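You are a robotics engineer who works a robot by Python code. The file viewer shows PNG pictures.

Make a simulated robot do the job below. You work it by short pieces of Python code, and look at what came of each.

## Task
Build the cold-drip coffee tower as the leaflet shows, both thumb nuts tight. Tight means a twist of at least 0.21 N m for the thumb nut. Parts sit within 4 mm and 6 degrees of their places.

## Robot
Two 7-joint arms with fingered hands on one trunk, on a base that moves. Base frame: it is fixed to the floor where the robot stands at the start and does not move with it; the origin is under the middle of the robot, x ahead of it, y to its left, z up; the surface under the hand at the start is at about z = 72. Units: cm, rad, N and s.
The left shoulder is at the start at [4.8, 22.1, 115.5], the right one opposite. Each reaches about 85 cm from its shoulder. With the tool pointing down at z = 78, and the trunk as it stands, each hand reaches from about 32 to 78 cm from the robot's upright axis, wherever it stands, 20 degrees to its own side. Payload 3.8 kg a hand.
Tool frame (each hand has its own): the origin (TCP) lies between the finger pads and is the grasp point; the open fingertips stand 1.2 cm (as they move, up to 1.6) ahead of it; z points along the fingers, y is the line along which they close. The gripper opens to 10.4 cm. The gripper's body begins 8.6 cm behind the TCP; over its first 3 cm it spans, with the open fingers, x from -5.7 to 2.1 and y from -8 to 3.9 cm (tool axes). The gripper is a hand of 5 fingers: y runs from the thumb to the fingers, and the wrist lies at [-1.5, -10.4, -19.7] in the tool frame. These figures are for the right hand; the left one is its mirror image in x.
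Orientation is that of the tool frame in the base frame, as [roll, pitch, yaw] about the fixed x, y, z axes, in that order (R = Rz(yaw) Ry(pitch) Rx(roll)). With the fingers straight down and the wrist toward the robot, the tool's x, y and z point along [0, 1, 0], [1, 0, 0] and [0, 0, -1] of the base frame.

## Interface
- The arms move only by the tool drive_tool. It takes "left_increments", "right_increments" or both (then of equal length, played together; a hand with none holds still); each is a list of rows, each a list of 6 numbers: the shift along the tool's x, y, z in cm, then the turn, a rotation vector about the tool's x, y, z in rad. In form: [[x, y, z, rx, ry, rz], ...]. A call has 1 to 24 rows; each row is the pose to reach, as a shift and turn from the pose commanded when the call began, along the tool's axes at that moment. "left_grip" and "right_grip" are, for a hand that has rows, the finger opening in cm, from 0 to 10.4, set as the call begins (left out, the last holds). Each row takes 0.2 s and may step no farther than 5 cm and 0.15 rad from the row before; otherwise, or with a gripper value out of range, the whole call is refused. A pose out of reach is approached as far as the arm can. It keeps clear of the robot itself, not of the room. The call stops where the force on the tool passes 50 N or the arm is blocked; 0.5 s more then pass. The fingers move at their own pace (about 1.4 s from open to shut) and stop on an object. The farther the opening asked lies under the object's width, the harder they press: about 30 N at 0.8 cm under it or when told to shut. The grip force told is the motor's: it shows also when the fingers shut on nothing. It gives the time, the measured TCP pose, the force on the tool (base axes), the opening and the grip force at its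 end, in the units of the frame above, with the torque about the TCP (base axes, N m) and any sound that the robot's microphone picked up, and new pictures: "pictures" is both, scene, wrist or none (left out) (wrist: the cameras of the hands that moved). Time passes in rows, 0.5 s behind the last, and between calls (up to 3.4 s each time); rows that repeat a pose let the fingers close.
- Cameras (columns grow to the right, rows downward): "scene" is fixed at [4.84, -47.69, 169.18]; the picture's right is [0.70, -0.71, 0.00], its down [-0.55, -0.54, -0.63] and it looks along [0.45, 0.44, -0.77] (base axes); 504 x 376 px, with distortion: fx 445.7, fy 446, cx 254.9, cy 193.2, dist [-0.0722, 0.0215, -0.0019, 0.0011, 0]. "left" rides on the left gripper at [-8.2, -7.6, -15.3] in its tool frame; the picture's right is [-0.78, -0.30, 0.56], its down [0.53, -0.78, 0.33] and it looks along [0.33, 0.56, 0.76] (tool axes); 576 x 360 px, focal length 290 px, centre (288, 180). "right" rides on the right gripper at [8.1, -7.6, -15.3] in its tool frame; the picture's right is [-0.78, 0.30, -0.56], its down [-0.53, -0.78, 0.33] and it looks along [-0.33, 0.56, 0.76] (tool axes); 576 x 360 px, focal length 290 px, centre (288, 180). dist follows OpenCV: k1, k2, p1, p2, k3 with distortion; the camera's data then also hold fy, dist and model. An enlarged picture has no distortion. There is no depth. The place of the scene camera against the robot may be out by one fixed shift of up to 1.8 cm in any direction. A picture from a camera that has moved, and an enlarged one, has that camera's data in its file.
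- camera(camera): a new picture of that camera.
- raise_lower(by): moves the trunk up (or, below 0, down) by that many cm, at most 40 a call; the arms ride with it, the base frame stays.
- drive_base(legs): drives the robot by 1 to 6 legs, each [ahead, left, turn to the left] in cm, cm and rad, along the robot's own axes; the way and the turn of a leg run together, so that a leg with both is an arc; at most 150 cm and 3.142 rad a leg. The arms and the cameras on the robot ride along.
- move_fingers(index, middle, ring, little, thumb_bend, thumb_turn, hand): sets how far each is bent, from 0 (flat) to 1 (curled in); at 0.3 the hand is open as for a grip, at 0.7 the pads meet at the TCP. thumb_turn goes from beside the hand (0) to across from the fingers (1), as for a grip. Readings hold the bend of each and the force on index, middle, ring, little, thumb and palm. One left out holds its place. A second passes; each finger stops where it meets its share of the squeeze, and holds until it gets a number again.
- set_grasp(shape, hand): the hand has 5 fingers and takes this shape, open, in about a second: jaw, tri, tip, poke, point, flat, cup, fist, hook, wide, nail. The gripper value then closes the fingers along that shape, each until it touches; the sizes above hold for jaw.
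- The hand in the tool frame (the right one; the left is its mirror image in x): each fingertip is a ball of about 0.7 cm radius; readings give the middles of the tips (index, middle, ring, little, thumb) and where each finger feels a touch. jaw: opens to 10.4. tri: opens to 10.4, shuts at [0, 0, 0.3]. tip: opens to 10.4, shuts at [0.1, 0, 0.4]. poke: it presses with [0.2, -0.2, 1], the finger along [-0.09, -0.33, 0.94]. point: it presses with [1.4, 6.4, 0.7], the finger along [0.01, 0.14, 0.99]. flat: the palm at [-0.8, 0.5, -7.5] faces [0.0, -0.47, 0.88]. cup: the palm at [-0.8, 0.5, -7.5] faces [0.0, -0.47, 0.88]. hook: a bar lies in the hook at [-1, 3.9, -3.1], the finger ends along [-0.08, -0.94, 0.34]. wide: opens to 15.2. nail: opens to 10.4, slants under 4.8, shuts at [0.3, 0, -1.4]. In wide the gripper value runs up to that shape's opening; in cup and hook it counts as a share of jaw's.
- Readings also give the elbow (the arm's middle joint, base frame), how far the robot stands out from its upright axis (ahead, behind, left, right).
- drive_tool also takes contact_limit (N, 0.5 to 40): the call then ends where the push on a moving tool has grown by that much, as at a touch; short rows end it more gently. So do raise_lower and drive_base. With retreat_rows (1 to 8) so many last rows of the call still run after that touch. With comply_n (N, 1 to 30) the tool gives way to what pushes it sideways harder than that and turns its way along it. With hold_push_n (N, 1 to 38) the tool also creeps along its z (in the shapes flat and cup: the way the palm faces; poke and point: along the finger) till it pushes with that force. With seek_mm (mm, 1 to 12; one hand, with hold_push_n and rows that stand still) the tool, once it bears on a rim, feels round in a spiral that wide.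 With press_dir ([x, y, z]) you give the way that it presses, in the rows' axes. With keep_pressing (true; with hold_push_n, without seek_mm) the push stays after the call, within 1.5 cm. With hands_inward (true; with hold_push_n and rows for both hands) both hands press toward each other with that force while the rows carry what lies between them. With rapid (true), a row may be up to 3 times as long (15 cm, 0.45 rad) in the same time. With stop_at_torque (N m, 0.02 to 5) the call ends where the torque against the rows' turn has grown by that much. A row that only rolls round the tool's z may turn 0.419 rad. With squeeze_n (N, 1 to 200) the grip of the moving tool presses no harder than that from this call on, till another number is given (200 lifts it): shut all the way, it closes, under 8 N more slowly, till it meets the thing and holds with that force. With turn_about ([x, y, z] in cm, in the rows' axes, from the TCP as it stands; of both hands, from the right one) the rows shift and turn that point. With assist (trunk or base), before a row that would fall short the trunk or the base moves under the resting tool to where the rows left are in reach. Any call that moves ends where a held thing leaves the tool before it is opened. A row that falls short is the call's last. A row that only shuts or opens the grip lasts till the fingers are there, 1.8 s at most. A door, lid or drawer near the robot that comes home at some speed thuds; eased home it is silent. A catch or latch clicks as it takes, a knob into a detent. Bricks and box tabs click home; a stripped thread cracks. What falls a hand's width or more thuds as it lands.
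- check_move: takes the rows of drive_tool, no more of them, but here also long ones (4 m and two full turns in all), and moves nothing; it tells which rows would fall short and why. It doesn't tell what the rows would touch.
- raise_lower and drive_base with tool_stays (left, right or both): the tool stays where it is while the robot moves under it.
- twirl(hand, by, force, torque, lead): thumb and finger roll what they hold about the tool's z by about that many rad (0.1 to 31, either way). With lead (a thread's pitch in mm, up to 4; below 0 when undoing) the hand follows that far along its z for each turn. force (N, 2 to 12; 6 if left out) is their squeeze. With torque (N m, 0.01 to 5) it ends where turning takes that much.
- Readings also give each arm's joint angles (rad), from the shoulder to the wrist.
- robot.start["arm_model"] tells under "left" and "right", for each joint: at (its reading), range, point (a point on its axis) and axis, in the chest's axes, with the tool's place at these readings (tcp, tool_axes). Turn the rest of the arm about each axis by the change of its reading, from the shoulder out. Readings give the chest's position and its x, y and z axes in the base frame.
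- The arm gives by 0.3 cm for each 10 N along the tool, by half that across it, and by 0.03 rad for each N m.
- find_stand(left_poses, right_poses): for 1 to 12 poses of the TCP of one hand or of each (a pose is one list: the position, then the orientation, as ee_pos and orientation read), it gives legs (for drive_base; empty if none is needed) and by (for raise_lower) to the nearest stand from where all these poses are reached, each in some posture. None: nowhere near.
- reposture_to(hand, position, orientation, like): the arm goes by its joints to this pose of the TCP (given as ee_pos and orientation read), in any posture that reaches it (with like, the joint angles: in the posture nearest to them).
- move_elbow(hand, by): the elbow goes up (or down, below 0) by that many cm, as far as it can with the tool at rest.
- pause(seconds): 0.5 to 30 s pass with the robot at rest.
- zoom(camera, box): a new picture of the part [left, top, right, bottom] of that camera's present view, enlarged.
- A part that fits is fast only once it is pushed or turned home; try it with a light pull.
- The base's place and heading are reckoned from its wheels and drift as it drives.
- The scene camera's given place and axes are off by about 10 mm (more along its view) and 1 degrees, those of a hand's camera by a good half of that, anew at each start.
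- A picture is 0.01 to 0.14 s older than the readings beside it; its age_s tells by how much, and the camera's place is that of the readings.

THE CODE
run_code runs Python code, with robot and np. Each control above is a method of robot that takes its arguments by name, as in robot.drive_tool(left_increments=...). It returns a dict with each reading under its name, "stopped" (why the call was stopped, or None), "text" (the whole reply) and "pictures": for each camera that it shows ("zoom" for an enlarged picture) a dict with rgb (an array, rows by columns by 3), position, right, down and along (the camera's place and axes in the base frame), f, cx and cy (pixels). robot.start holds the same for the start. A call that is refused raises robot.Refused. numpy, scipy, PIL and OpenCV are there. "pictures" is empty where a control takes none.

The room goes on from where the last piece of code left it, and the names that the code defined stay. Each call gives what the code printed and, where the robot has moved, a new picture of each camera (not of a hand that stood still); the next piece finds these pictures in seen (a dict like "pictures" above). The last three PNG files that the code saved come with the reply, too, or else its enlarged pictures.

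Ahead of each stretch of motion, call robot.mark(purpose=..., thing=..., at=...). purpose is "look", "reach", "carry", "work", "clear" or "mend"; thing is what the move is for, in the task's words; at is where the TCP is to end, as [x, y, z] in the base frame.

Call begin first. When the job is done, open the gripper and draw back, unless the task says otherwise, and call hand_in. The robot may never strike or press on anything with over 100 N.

Request:
begin()

```text
The code runs in /workdir/runs/start0.
time: 0.0
left_ee_pos: [52.45, 29.55, 105.06]
left_orientation: [3.141, 0.0, 1.57]
left_wrist_force: [-0.2, -1.0, 0.0]
left_moment: [-0.04, -0.02, 0.0]
left_opening: 10.38
left_gripper_force: 0.1
left_shape: jaw
left_bend: [0.3, 0.3, 0.3, 0.3, 0.3, 0.97]
left_finger forces: [0.0, 0.1, 0.0, 0.0, 0.0, 0.0]
left_fingertips: [[-0.61, 5.78, 0.35], [1.15, 5.91, 0.42], [2.87, 5.97, -0.03], [4.31, 5.74, -1.91], [-0.02, -5.8, 0.25]]
left_joint angles: [0.86, 0.721, -0.147, 1.967, 0.761, -1.85, 0.379]
left_elbow: [21.51, 40.93, 100.71]
right_ee_pos: [53.06, -18.34, 107.24]
right_orientation: [3.141, -0.001, 1.571]
right_wrist_force: [0.1, -1.1, 0.5]
right_moment: [0.01, -0.01, -0.02]
right_opening: 10.36
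right_gripper_force: 0.2
right_shape: jaw
right_bend: [0.3, 0.3, 0.3, 0.3, 0.3, 0.97]
right_finger forces: [0.0, 0.0, 0.0, 0.0, 0.1, 0.0]
right_fingertips: [[0.56, 5.86, 0.31], [-1.13, 5.83, 0.35], [-2.84, 5.97, -0.05], [-4.26, 5.74, -1.93], [-0.03, -5.85, 0.2]]
right_joint angles: [1.482, 0.901, -0.969, 1.958, -2.079, 1.634, -2.26]
right_elbow: [24.49, -43.59, 112.63]
trunk travel left (down, up): [-23.2, 22.4]
robot x, y, heading: [0.0, -0.12, 0.002]
stands out: [60.7, 31.6, 48.7, 51.2]
chest position: [0.88, -0.05, 116.02]
chest axes: [[0.9912, 0.0, -0.1327], [0.0, 1.0, 0.0], [0.1327, 0.0, 0.9912]]
at 0 s; pictures: scene, right, left
```

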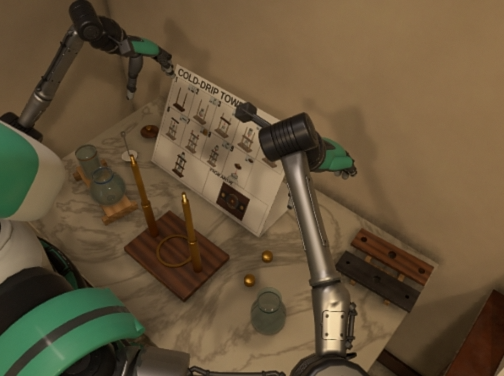

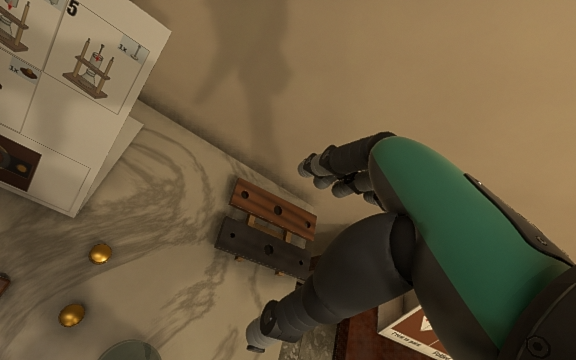

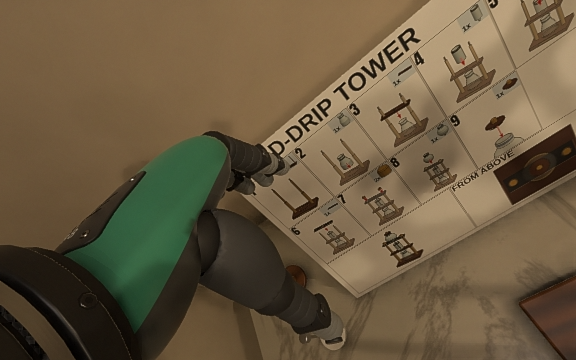

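```python
from PIL import Image
import cv2, json
print(robot.start.keys())
def save(p,name):
    Image.fromarray(p['rgb']).save(name)
z=robot.zoom(camera='scene',box=[140,55,300,240]); p=z['pictures']['zoom']; print(p['rgb'].shape, {k:v for k,v in p.items() if k!='rgb'}); save(p,'a.png')
z=robot.zoom(camera='left',box=[250,0,576,300]); p=z['pictures']['zoom'];print(p['rgb'].shape); save(p,'b.png')
z=robot.zoom(camera='scene',box=[50,100,190,240]); p=z['pictures']['zoom']; save(p,'c.png')
print(robot.start['arm_model'])
```

```text
dict_keys(['stopped', 'text', 'time', 'left_ee_pos', 'left_orientation', 'left_wrist_force', 'left_moment', 'left_opening', 'left_gripper_force', 'left_shape', 'left_bend', 'left_finger forces', 'left_fingertips', 'left_joint angles', 'left_elbow', 'right_ee_pos', 'right_orientation', 'right_wrist_force', 'right_moment', 'right_opening', 'right_gripper_force', 'right_shape', 'right_bend', 'right_finger forces', 'right_fingertips', 'right_joint angles', 'right_elbow', 'trunk travel left (down, up)', 'robot x, y, heading', 'stands out', 'chest position', 'chest axes', 'pictures', 'arm_model'])
(376, 504, 3) {'position': array([  4.84, -47.69, 169.18]), 'right': array([ 0.6999, -0.7143,  0.    ]), 'down': array([-0.5521, -0.541 , -0.6344]), 'along': array([ 0.4532,  0.444 , -0.773 ]), 'f': 899.0, 'cx': 323.4, 'cy': 281.2, 'age_s': 0.073}
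(360, 576, 3)
{'left': {'at': [0.86097, 0.721, -0.14643, 1.96716, 0.76027, -1.85022, 0.37926], 'range': [[-1.15192, 2.96706], [-0.40143, 2.56563], [-2.56563, 2.56563], [0.03491, 2.51327], [-2.86234, 2.86234], [-2.00713, 2.00713], [-3.00197, 3.00197]], 'point': [[3.97, 15.21, 0.02], [3.97, 22.11, 0.02], [8.96, 27.89, -4.26], [22.73, 41.06, -12.23], [29.74, 39.0, -4.14], [39.6, 31.06, 14.22], [43.47, 31.06, 10.31]], 'axis': [[0.0, -1.0, 0.0], [0.6515, 0.0, 0.7587], [-0.5699, -0.6601, 0.4894], [0.4004, -0.7431, -0.5362], [-0.442, 0.3559, -0.8234], [-0.263, -0.929, -0.2604], [-0.7025, -0.0006, 0.7117]], 'slides': [False, False, False, False, False, False, False], 'tcp': [52.57, 29.57, -3.94], 'tool_axes': [[-0.0005, 1.0, 0.0003], [0.9912, 0.0005, 0.1327], [0.1327, 0.0004, -0.9912]]}, 'right': {'at': [1.48178, 0.90129, -0.96813, 1.95791, -2.07904, 1.63293, -2.2609], 'range': [[-1.15192, 2.96706], [-0.40143, 2.56563], [-2.56563, 2.56563], [0.03491, 2.51327], [-2.86234, 2.86234], [-2.00713, 2.00713], [-3.00197, 3.00197]], 'point': [[3.97, -15.21, 0.02], [3.97, -22.11, 0.02], [9.38, -28.98, -0.46], [24.07, -43.5, -0.08], [30.83, -37.0, 5.48], [39.95, -19.84, 16.42], [43.82, -19.84, 12.51]], 'axis': [[0.0, -1.0, 0.0], [-0.0886, 0.0, -0.9961], [0.6182, -0.7841, -0.055], [-0.3697, -0.3518, 0.86], [0.409, 0.7694, 0.4906], [-0.5489, 0.6369, -0.5413], [0.7021, 0.0, -0.712]], 'slides': [False, False, False, False, False, False, False], 'tcp': [52.91, -18.34, -1.75], 'tool_axes': [[0.0003, 1.0, 0.0002], [0.9912, -0.0003, 0.1322], [0.1322, 0.0002, -0.9912]]}}
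at 0 s; pictures: a.png, b.png, c.png
```

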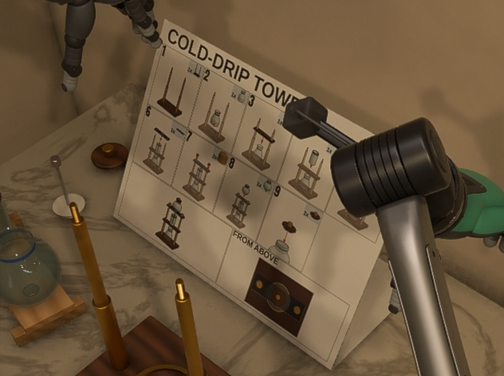

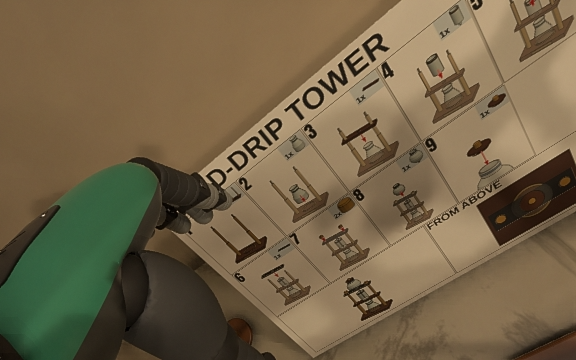

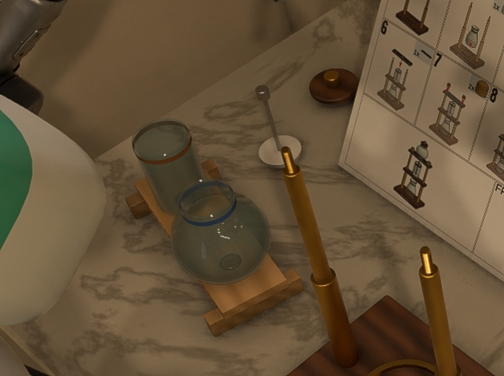

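```python
def zm(cam,box,name,scale=2):
    z=robot.zoom(camera=cam,box=box); p=z['pictures']['zoom']
    im=Image.fromarray(p['rgb']); 
    if scale!=1: im=im.resize((int(im.width*scale),int(im.height*scale)),Image.LANCZOS)
    im.save(name); return p
zm('left',[270,100,390,230],'a.png')
zm('left',[370,20,490,150],'b.png')
zm('left',[460,0,576,140],'c.png')
```

```text
at 0 s; pictures: a.png, b.png, c.png
```

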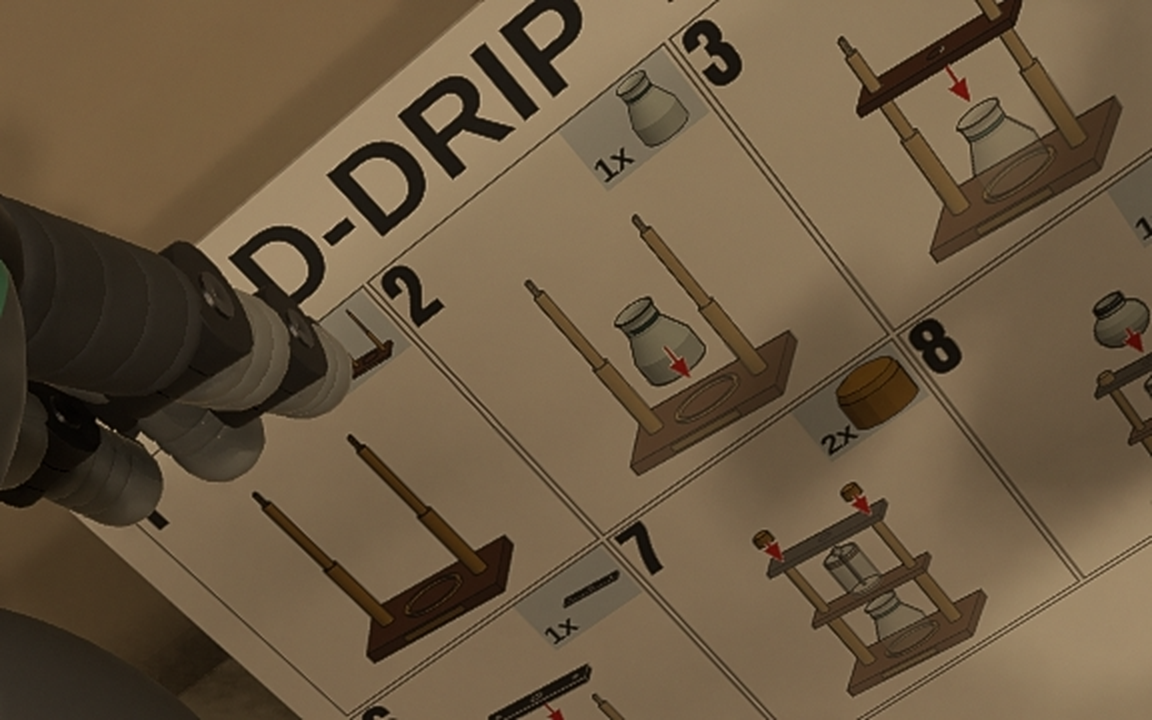

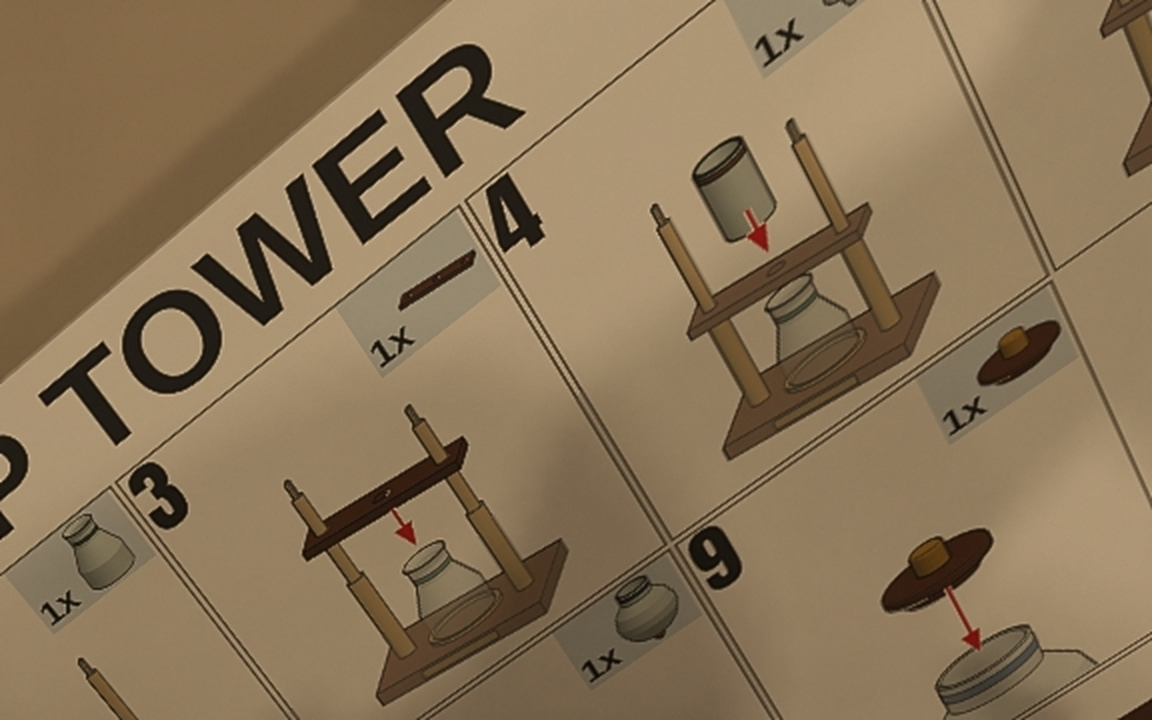

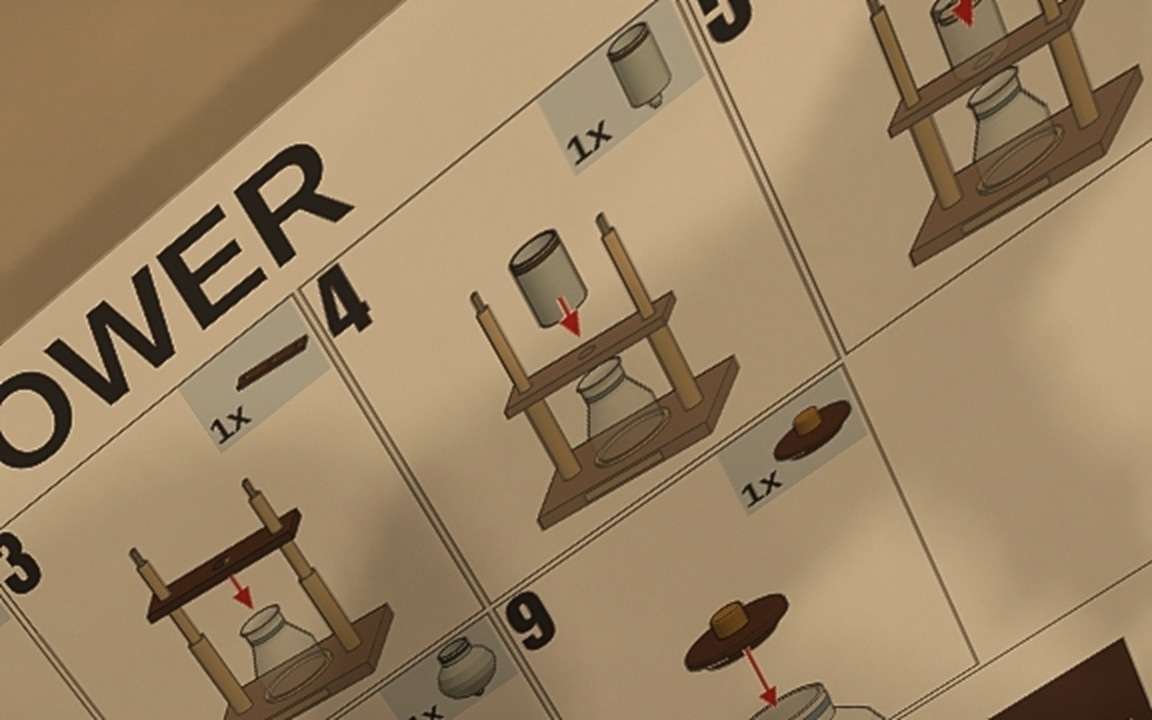

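```python
zm('left',[305,180,415,270],'a.png')
zm('left',[400,110,520,200],'b.png')
zm('left',[365,220,445,280],'c.png')
```

```text
at 0 s; pictures: a.png, b.png, c.png
```

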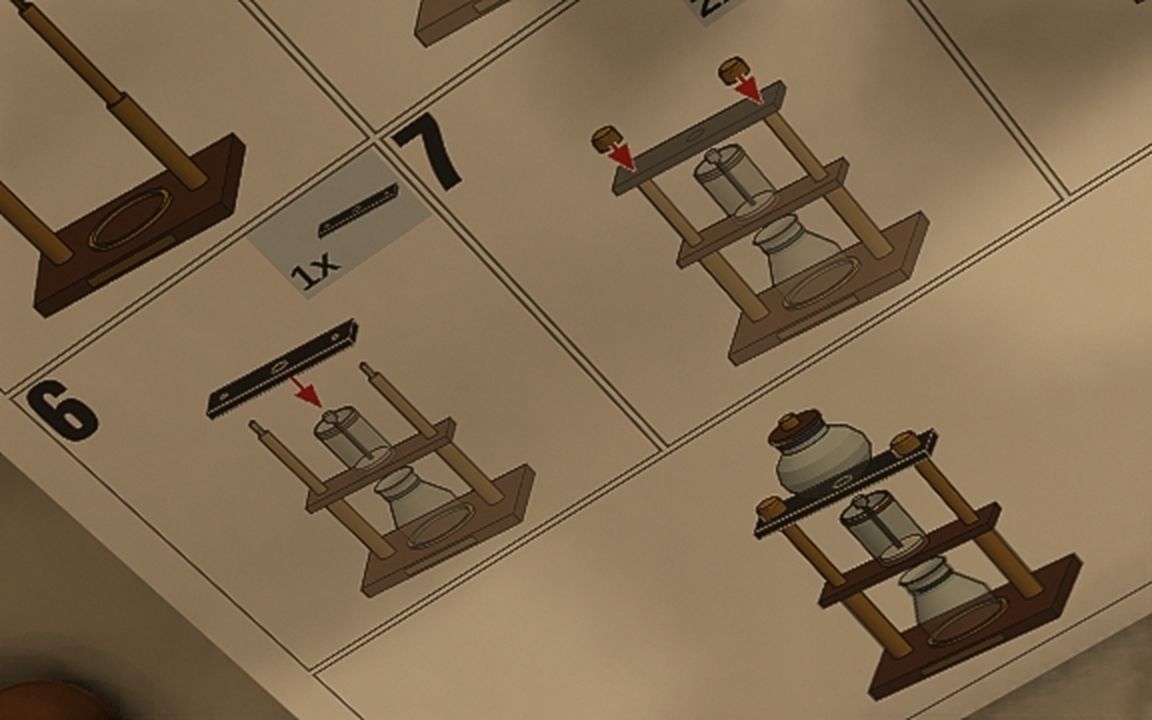

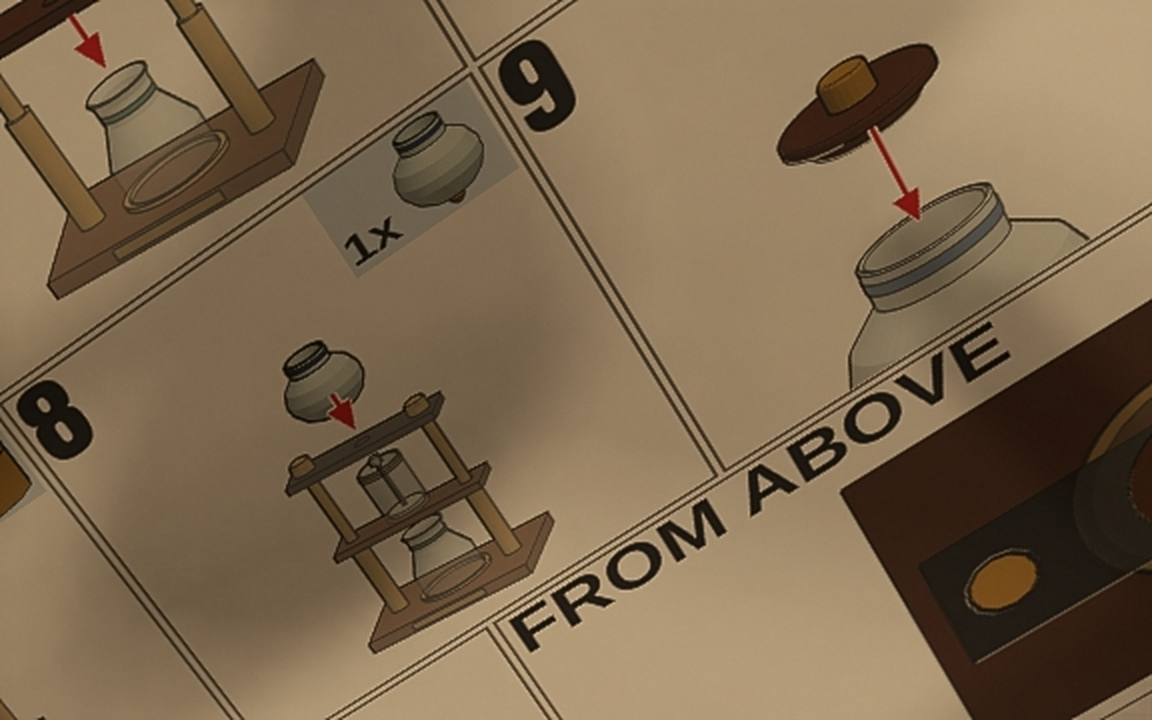

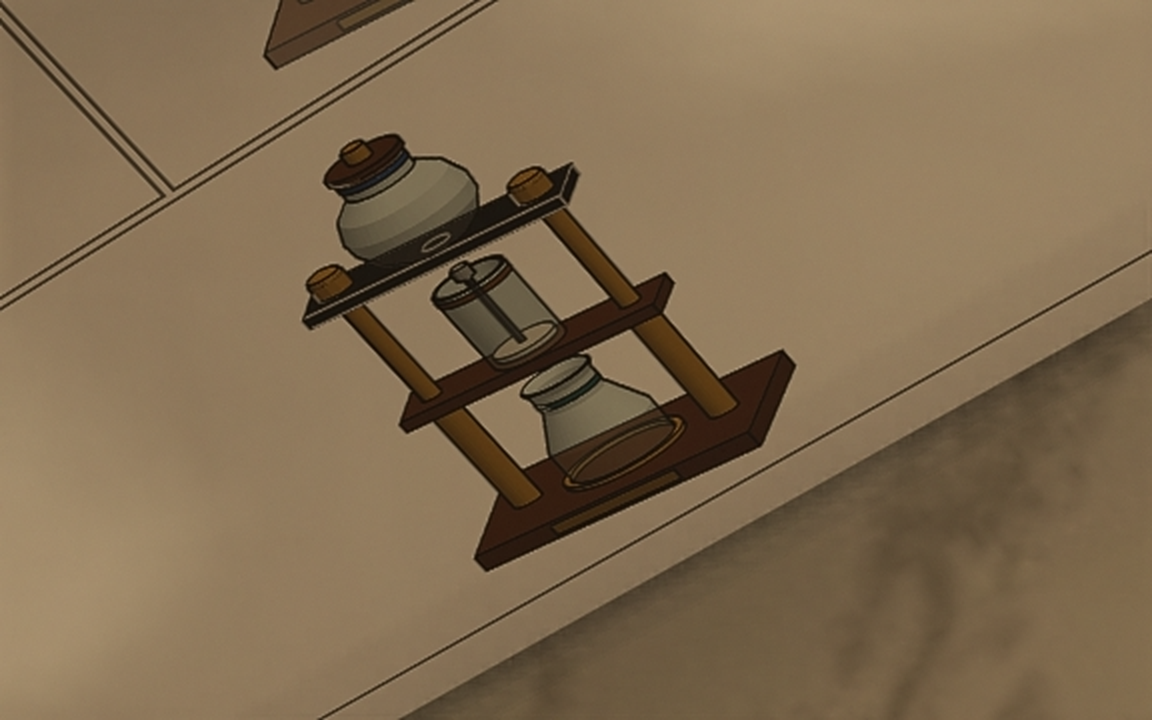

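```python
zm('right',[40,0,170,120],'a.png')
zm('right',[200,165,330,295],'b.png')
zm('right',[40,225,180,360],'c.png')
```

```text
at 0 s; pictures: a.png, b.png, c.png
```

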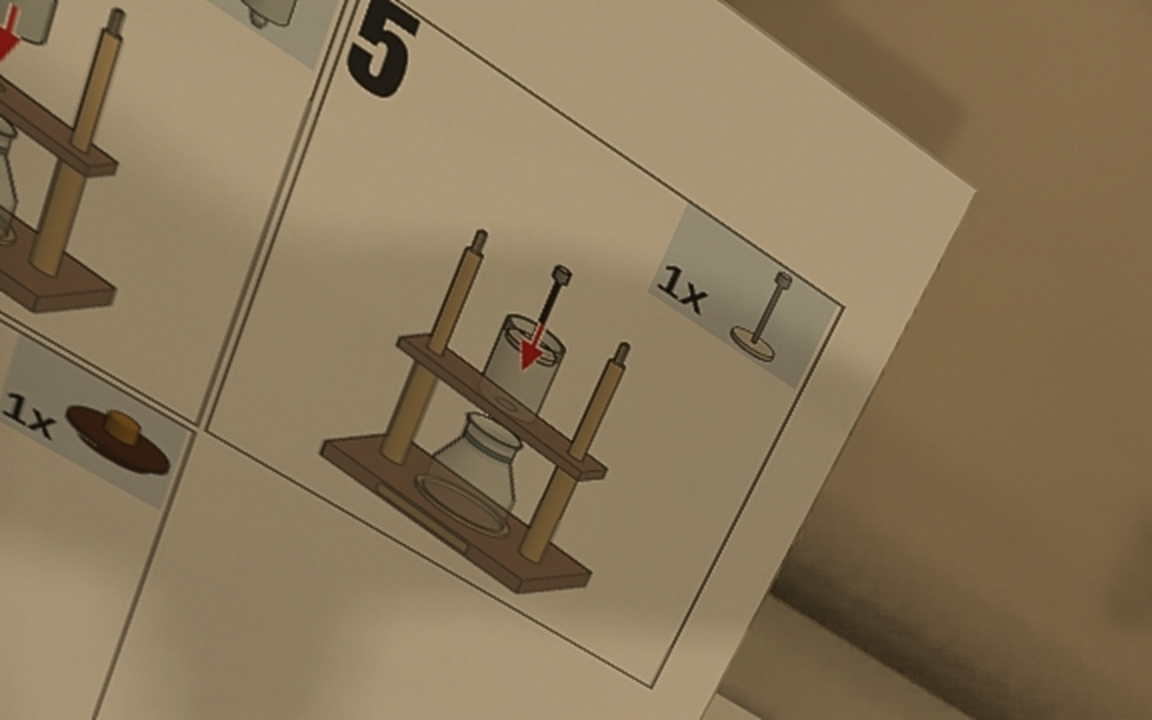

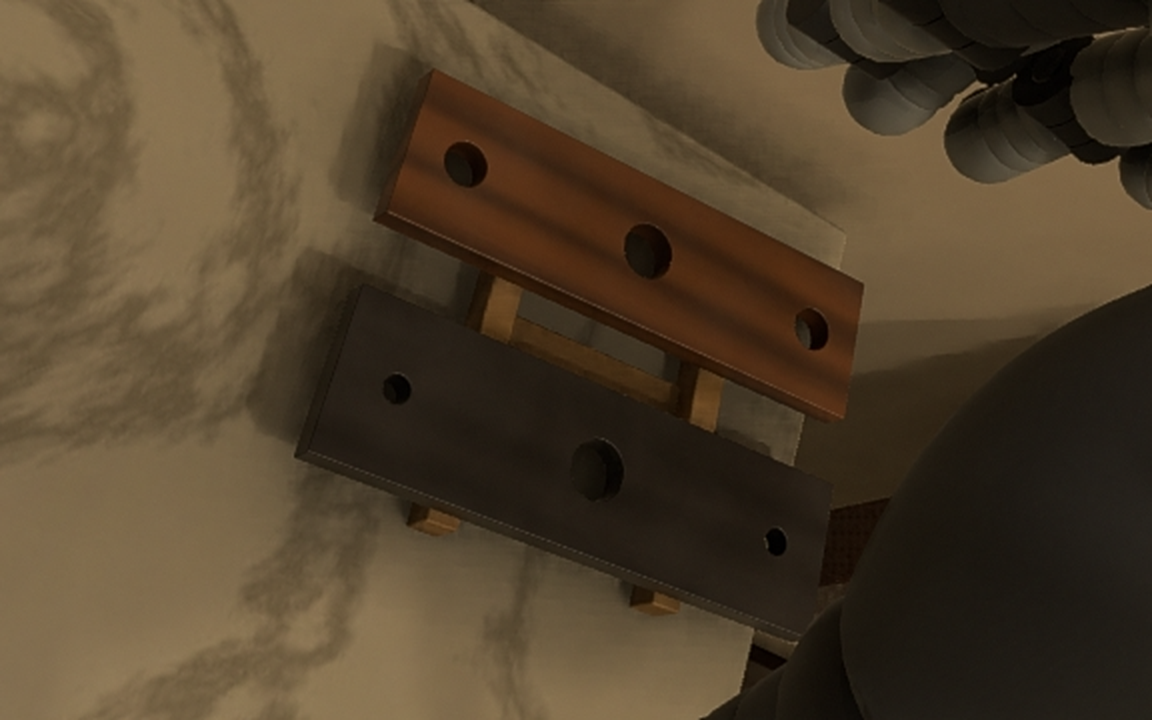

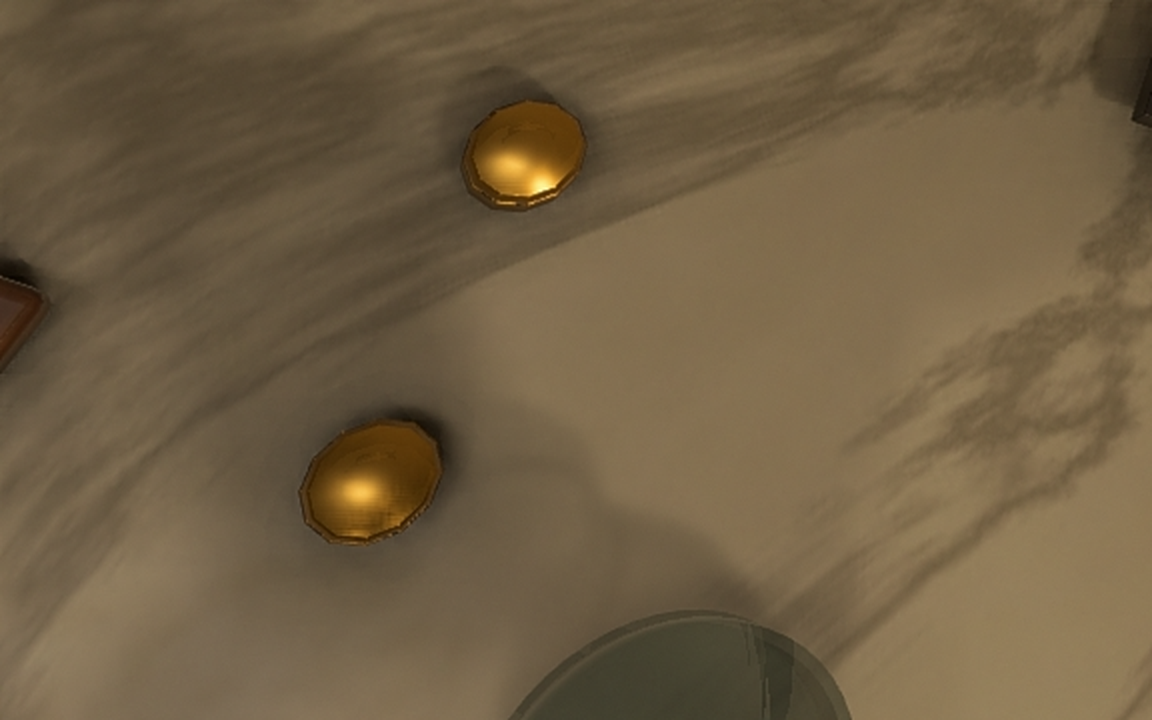

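```python
pz={}
pz['base']=zm('scene',[110,145,240,310],'a.png')
pz['car']=zm('scene',[225,240,315,340],'b.png')
pz['boards']=zm('scene',[325,220,445,320],'c.png')
for k in pz: print(k,pz[k]['f'],pz[k]['cx'],pz[k]['cy'])
```

```text
base 1004.4 434.4 109.2
car 1653.1 195.6 -173.7
boards 1638.0 -232.6 -98.9
at 0 s; pictures: a.png, b.png, c.png
```

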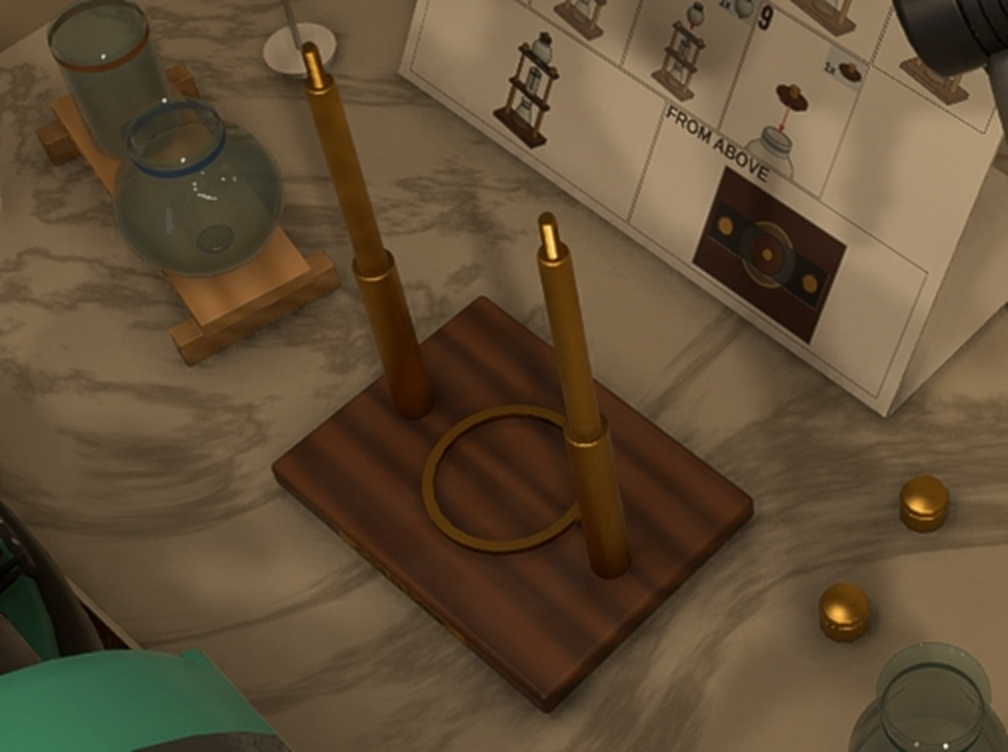

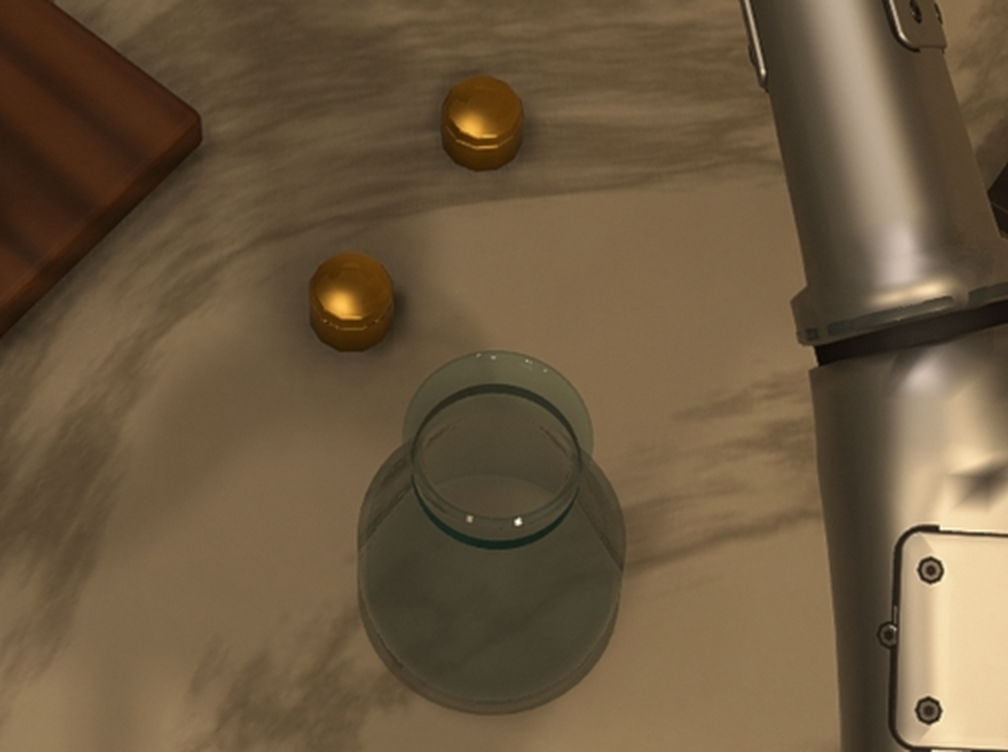

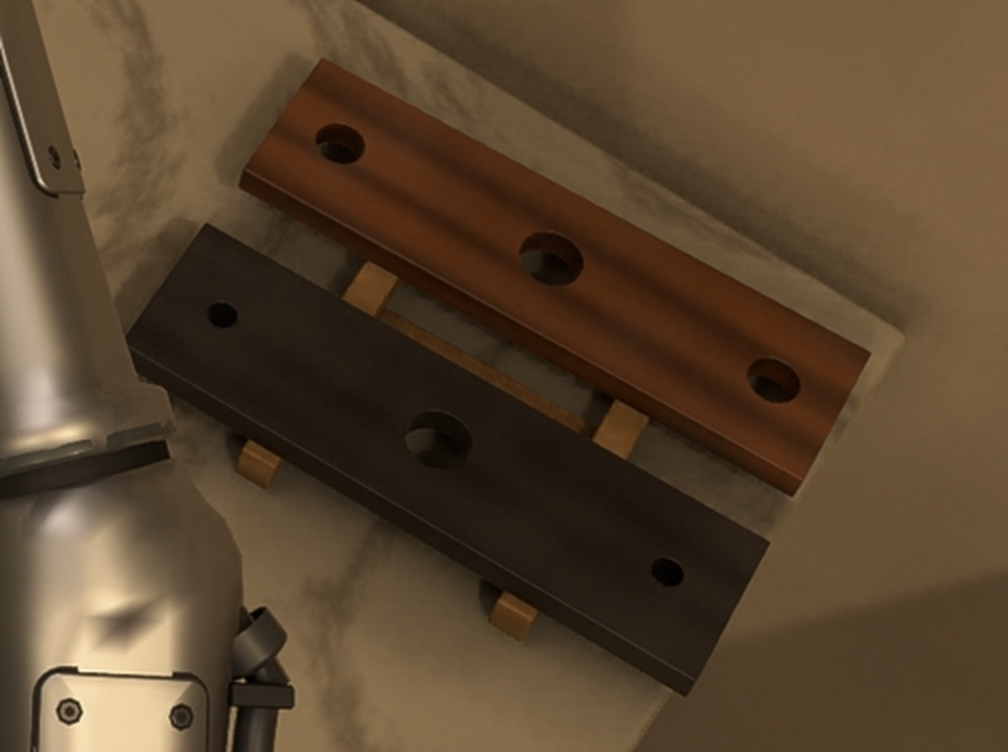

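```python
from scipy.spatial.transform import Rotation as Rot
from scipy.optimize import least_squares
np.set_printoptions(precision=2,suppress=True,linewidth=160)
def ray(p,u,v,s=2):
    u/=s; v/=s
    d=np.array(p['along'])+np.array(p['right'])*(u-p['cx'])/p['f']+np.array(p['down'])*(v-p['cy'])/p['f']
    return np.array(p['position'],float), d/np.linalg.norm(d)
def onz(p,u,v,z,s=2):
    o,d=ray(p,u,v,s); return o+d*(z-o[2])/d[2]
def tri(*rays):
    A=np.zeros((3,3));b=np.zeros(3)
    for o,d in rays:
        M=np.eye(3)-np.outer(d,d);A+=M;b+=M@o
    x=np.linalg.solve(A,b)
    return x,[round(float(np.linalg.norm(np.cross(x-o,d))),2) for o,d in rays]
def proj(p,X,s=2):
    X=np.array(X,float)-p['position']
    z=X@p['along']; return np.array([(X@p['right'])/z*p['f']+p['cx'],(X@p['down'])/z*p['f']+p['cy']]).T*s
pz['r_boards']=zm('right',[200,165,330,295],'t.png')
pz['r_nuts']=zm('right',[40,225,180,360],'t.png')
for nm,a,b in [('brL',(340,143),(465,164)),('brM',(551,258),(648,251)),('brR',(774,380),(812,329)),('bkL',(222,314),(397,388)),('bkM',(438,439),(597,469)),('bkR',(668,572),(776,541)),
   ('brc1',(323,59),(432,70)),('brc2',(870,353),(864,284)),('bkc1',(207,223),(362,285)),('bkc2',(769,541),(833,484)),('tablecorner',(906,334),(846,233))]:
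    print(nm,*tri(ray(pz['boards'],*a),ray(pz['r_boards'],*b)))
print('nut1',*tri(ray(pz['car'],482,108),ray(pz['r_nuts'],527,149)))
print('nut2',*tri(ray(pz['car'],351,286),ray(pz['r_nuts'],372,480)))
for nm,a in [('c1',(482,296)),('c2',(752,498)),('c3',(546,700)),('c4',(273,463)),('ring',(508,478)),('p1',(414,404)),('p2',(609,563))]:
    print(nm,onz(pz['base'],*a,74))
print(onz(pz['car'],491,600,72))
import os; os.remove('t.png')
```

```text
brL [ 70.8  -23.62  73.67] [1.12, 1.12]
brM [ 71.94 -31.43  73.57] [1.02, 1.02]
brR [ 73.15 -39.28  73.37] [0.92, 0.92]
bkL [ 62.8  -24.83  72.98] [1.18, 1.18]
bkM [ 63.85 -32.68  73.02] [1.07, 1.07]
bkR [ 64.98 -40.6   72.94] [0.97, 0.97]
brc1 [ 73.2  -21.08  73.82] [1.1, 1.1]
brc2 [ 76.21 -41.    73.43] [0.89, 0.89]
bkc1 [ 65.26 -22.27  73.08] [1.15, 1.15]
bkc2 [ 68.09 -42.29  73.05] [0.93, 0.93]
tablecorner [ 79.81 -41.28  70.54] [0.84, 0.84]
nut1 [51.78 -7.88 69.44] [1.23, 1.23]
nut2 [43.45 -9.5  69.29] [1.09, 1.09]
c1 [40.3  19.22 74.  ]
c2 [41.93 -2.36 74.  ]
c3 [26.28 -3.54 74.  ]
c4 [24.81 18.36 74.  ]
ring [33.35  8.24 74.  ]
p1 [32.74 15.92 74.  ]
p2 [33.76  0.19 74.  ]
[ 37.02 -20.47  72.  ]
at 0 s; pictures: 017_zoom.png, 018_zoom.png
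```

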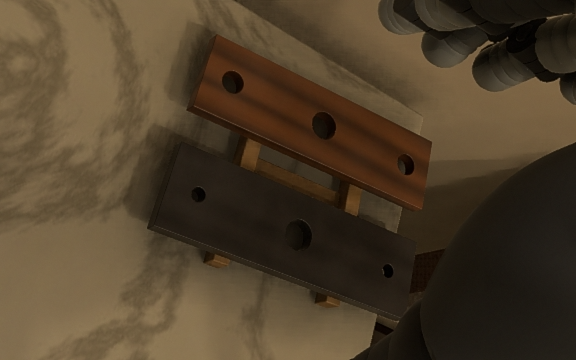

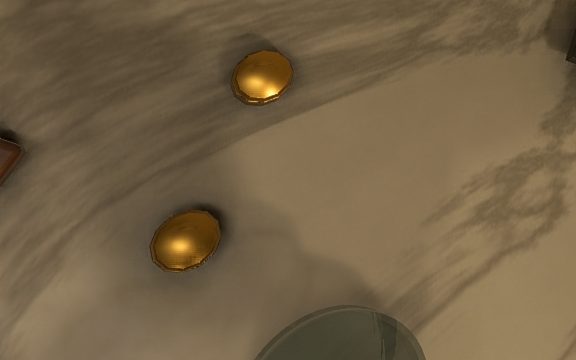

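```python
import time
def mosaic(cam,n=4,box=None):
    W,H=(504,376) if cam=='scene' else (576,360)
    if box is None: box=[0,0,W,H]
    tiles=[]
    tw,th=W/n,H/n
    nx=max(1,int(np.ceil((box[2]-box[0])/tw/0.93))); ny=max(1,int(np.ceil((box[3]-box[1])/th/0.93)))
    xs=np.linspace(box[0],box[2]-tw,nx) if nx>1 else [np.clip((box[0]+box[2]-tw)/2,0,W-tw)]
    ys=np.linspace(box[1],box[3]-th,ny) if ny>1 else [np.clip((box[1]+box[3]-th)/2,0,H-th)]
    for y in ys:
        for x in xs:
            z=robot.zoom(camera=cam,box=[float(x),float(y),float(x+tw),float(y+th)]); tiles.append(z['pictures']['zoom'])
    f0=446. if cam=='scene' else 290.
    F=f0*n
    ex=np.array([[(-t['cx'])/t['f'],(-t['cy'])/t['f'],(W-t['cx'])/t['f'],(H-t['cy'])/t['f']] for t in tiles])
    x0,y0,x1,y1=ex[:,0].min(),ex[:,1].min(),ex[:,2].max(),ex[:,3].max()
    cx,cy=float(np.round(-x0*F)),float(np.round(-y0*F)); w,h=int((x1-x0)*F),int((y1-y0)*F)
    acc=np.zeros((h,w,3),np.float32); wt=np.zeros((h,w),np.float32)
    wy=np.minimum(np.arange(H)+1,H-np.arange(H)); wx=np.minimum(np.arange(W)+1,W-np.arange(W)); ww=np.minimum.outer(wy,wx).astype(np.float32).clip(0,20)**2
    for t in tiles:
        s=F/t['f']
        M=np.array([[s,0,(0.5-t['cx'])*s+cx-0.5],[0,s,(0.5-t['cy'])*s+cy-0.5]])
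        a=cv2.warpAffine(t['rgb'].astype(np.float32),M,(w,h),flags=cv2.INTER_CUBIC,borderMode=cv2.BORDER_REPLICATE); b=cv2.warpAffine(ww,M,(w,h))
        acc+=a*b[...,None]; wt+=b
    rgb=(acc/np.maximum(wt,1e-6)[...,None]).clip(0,255).astype(np.uint8)
    p={k:np.array(tiles[0][k],float) for k in ['position','right','down','along']}
    p.update(f=F,cx=cx,cy=cy,rgb=rgb,cam=cam)
    return p
t=time.time()
M0={c:mosaic(c,4) for c in ['scene','right','left']}
print(time.time()-t)
def show(p,name,box=None,scale=1,gain=1.0,grid=0):
    im=p['rgb'] if isinstance(p,dict) else p
    if gain!=1: im=(255*(im/255.)**(1/gain)).astype(np.uint8)
    im=Image.fromarray(im)
    if box is not None: im=im.crop(box)
    if scale!=1: im=im.resize((int(im.width*scale),int(im.height*scale)),Image.LANCZOS)
    im.save(name)
for c,n in zip(M0,'abc'): print(c,M0[c]['rgb'].shape); show(M0[c],n+'.png',gain=1.3)
```

```text
61.26101493835449
scene (1558, 2088, 3)
right (1437, 2300, 3)
left (1437, 2300, 3)
at 0 s; pictures: none, as the robot has not moved
```

```python
print(os.getcwd(), len(os.listdir('.')))
show(M0['scene'],'m_scene.png',gain=1.3,scale=0.75)
```

```text
/workdir/runs/start0 10
at 0 s; pictures: m_scene.png
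```

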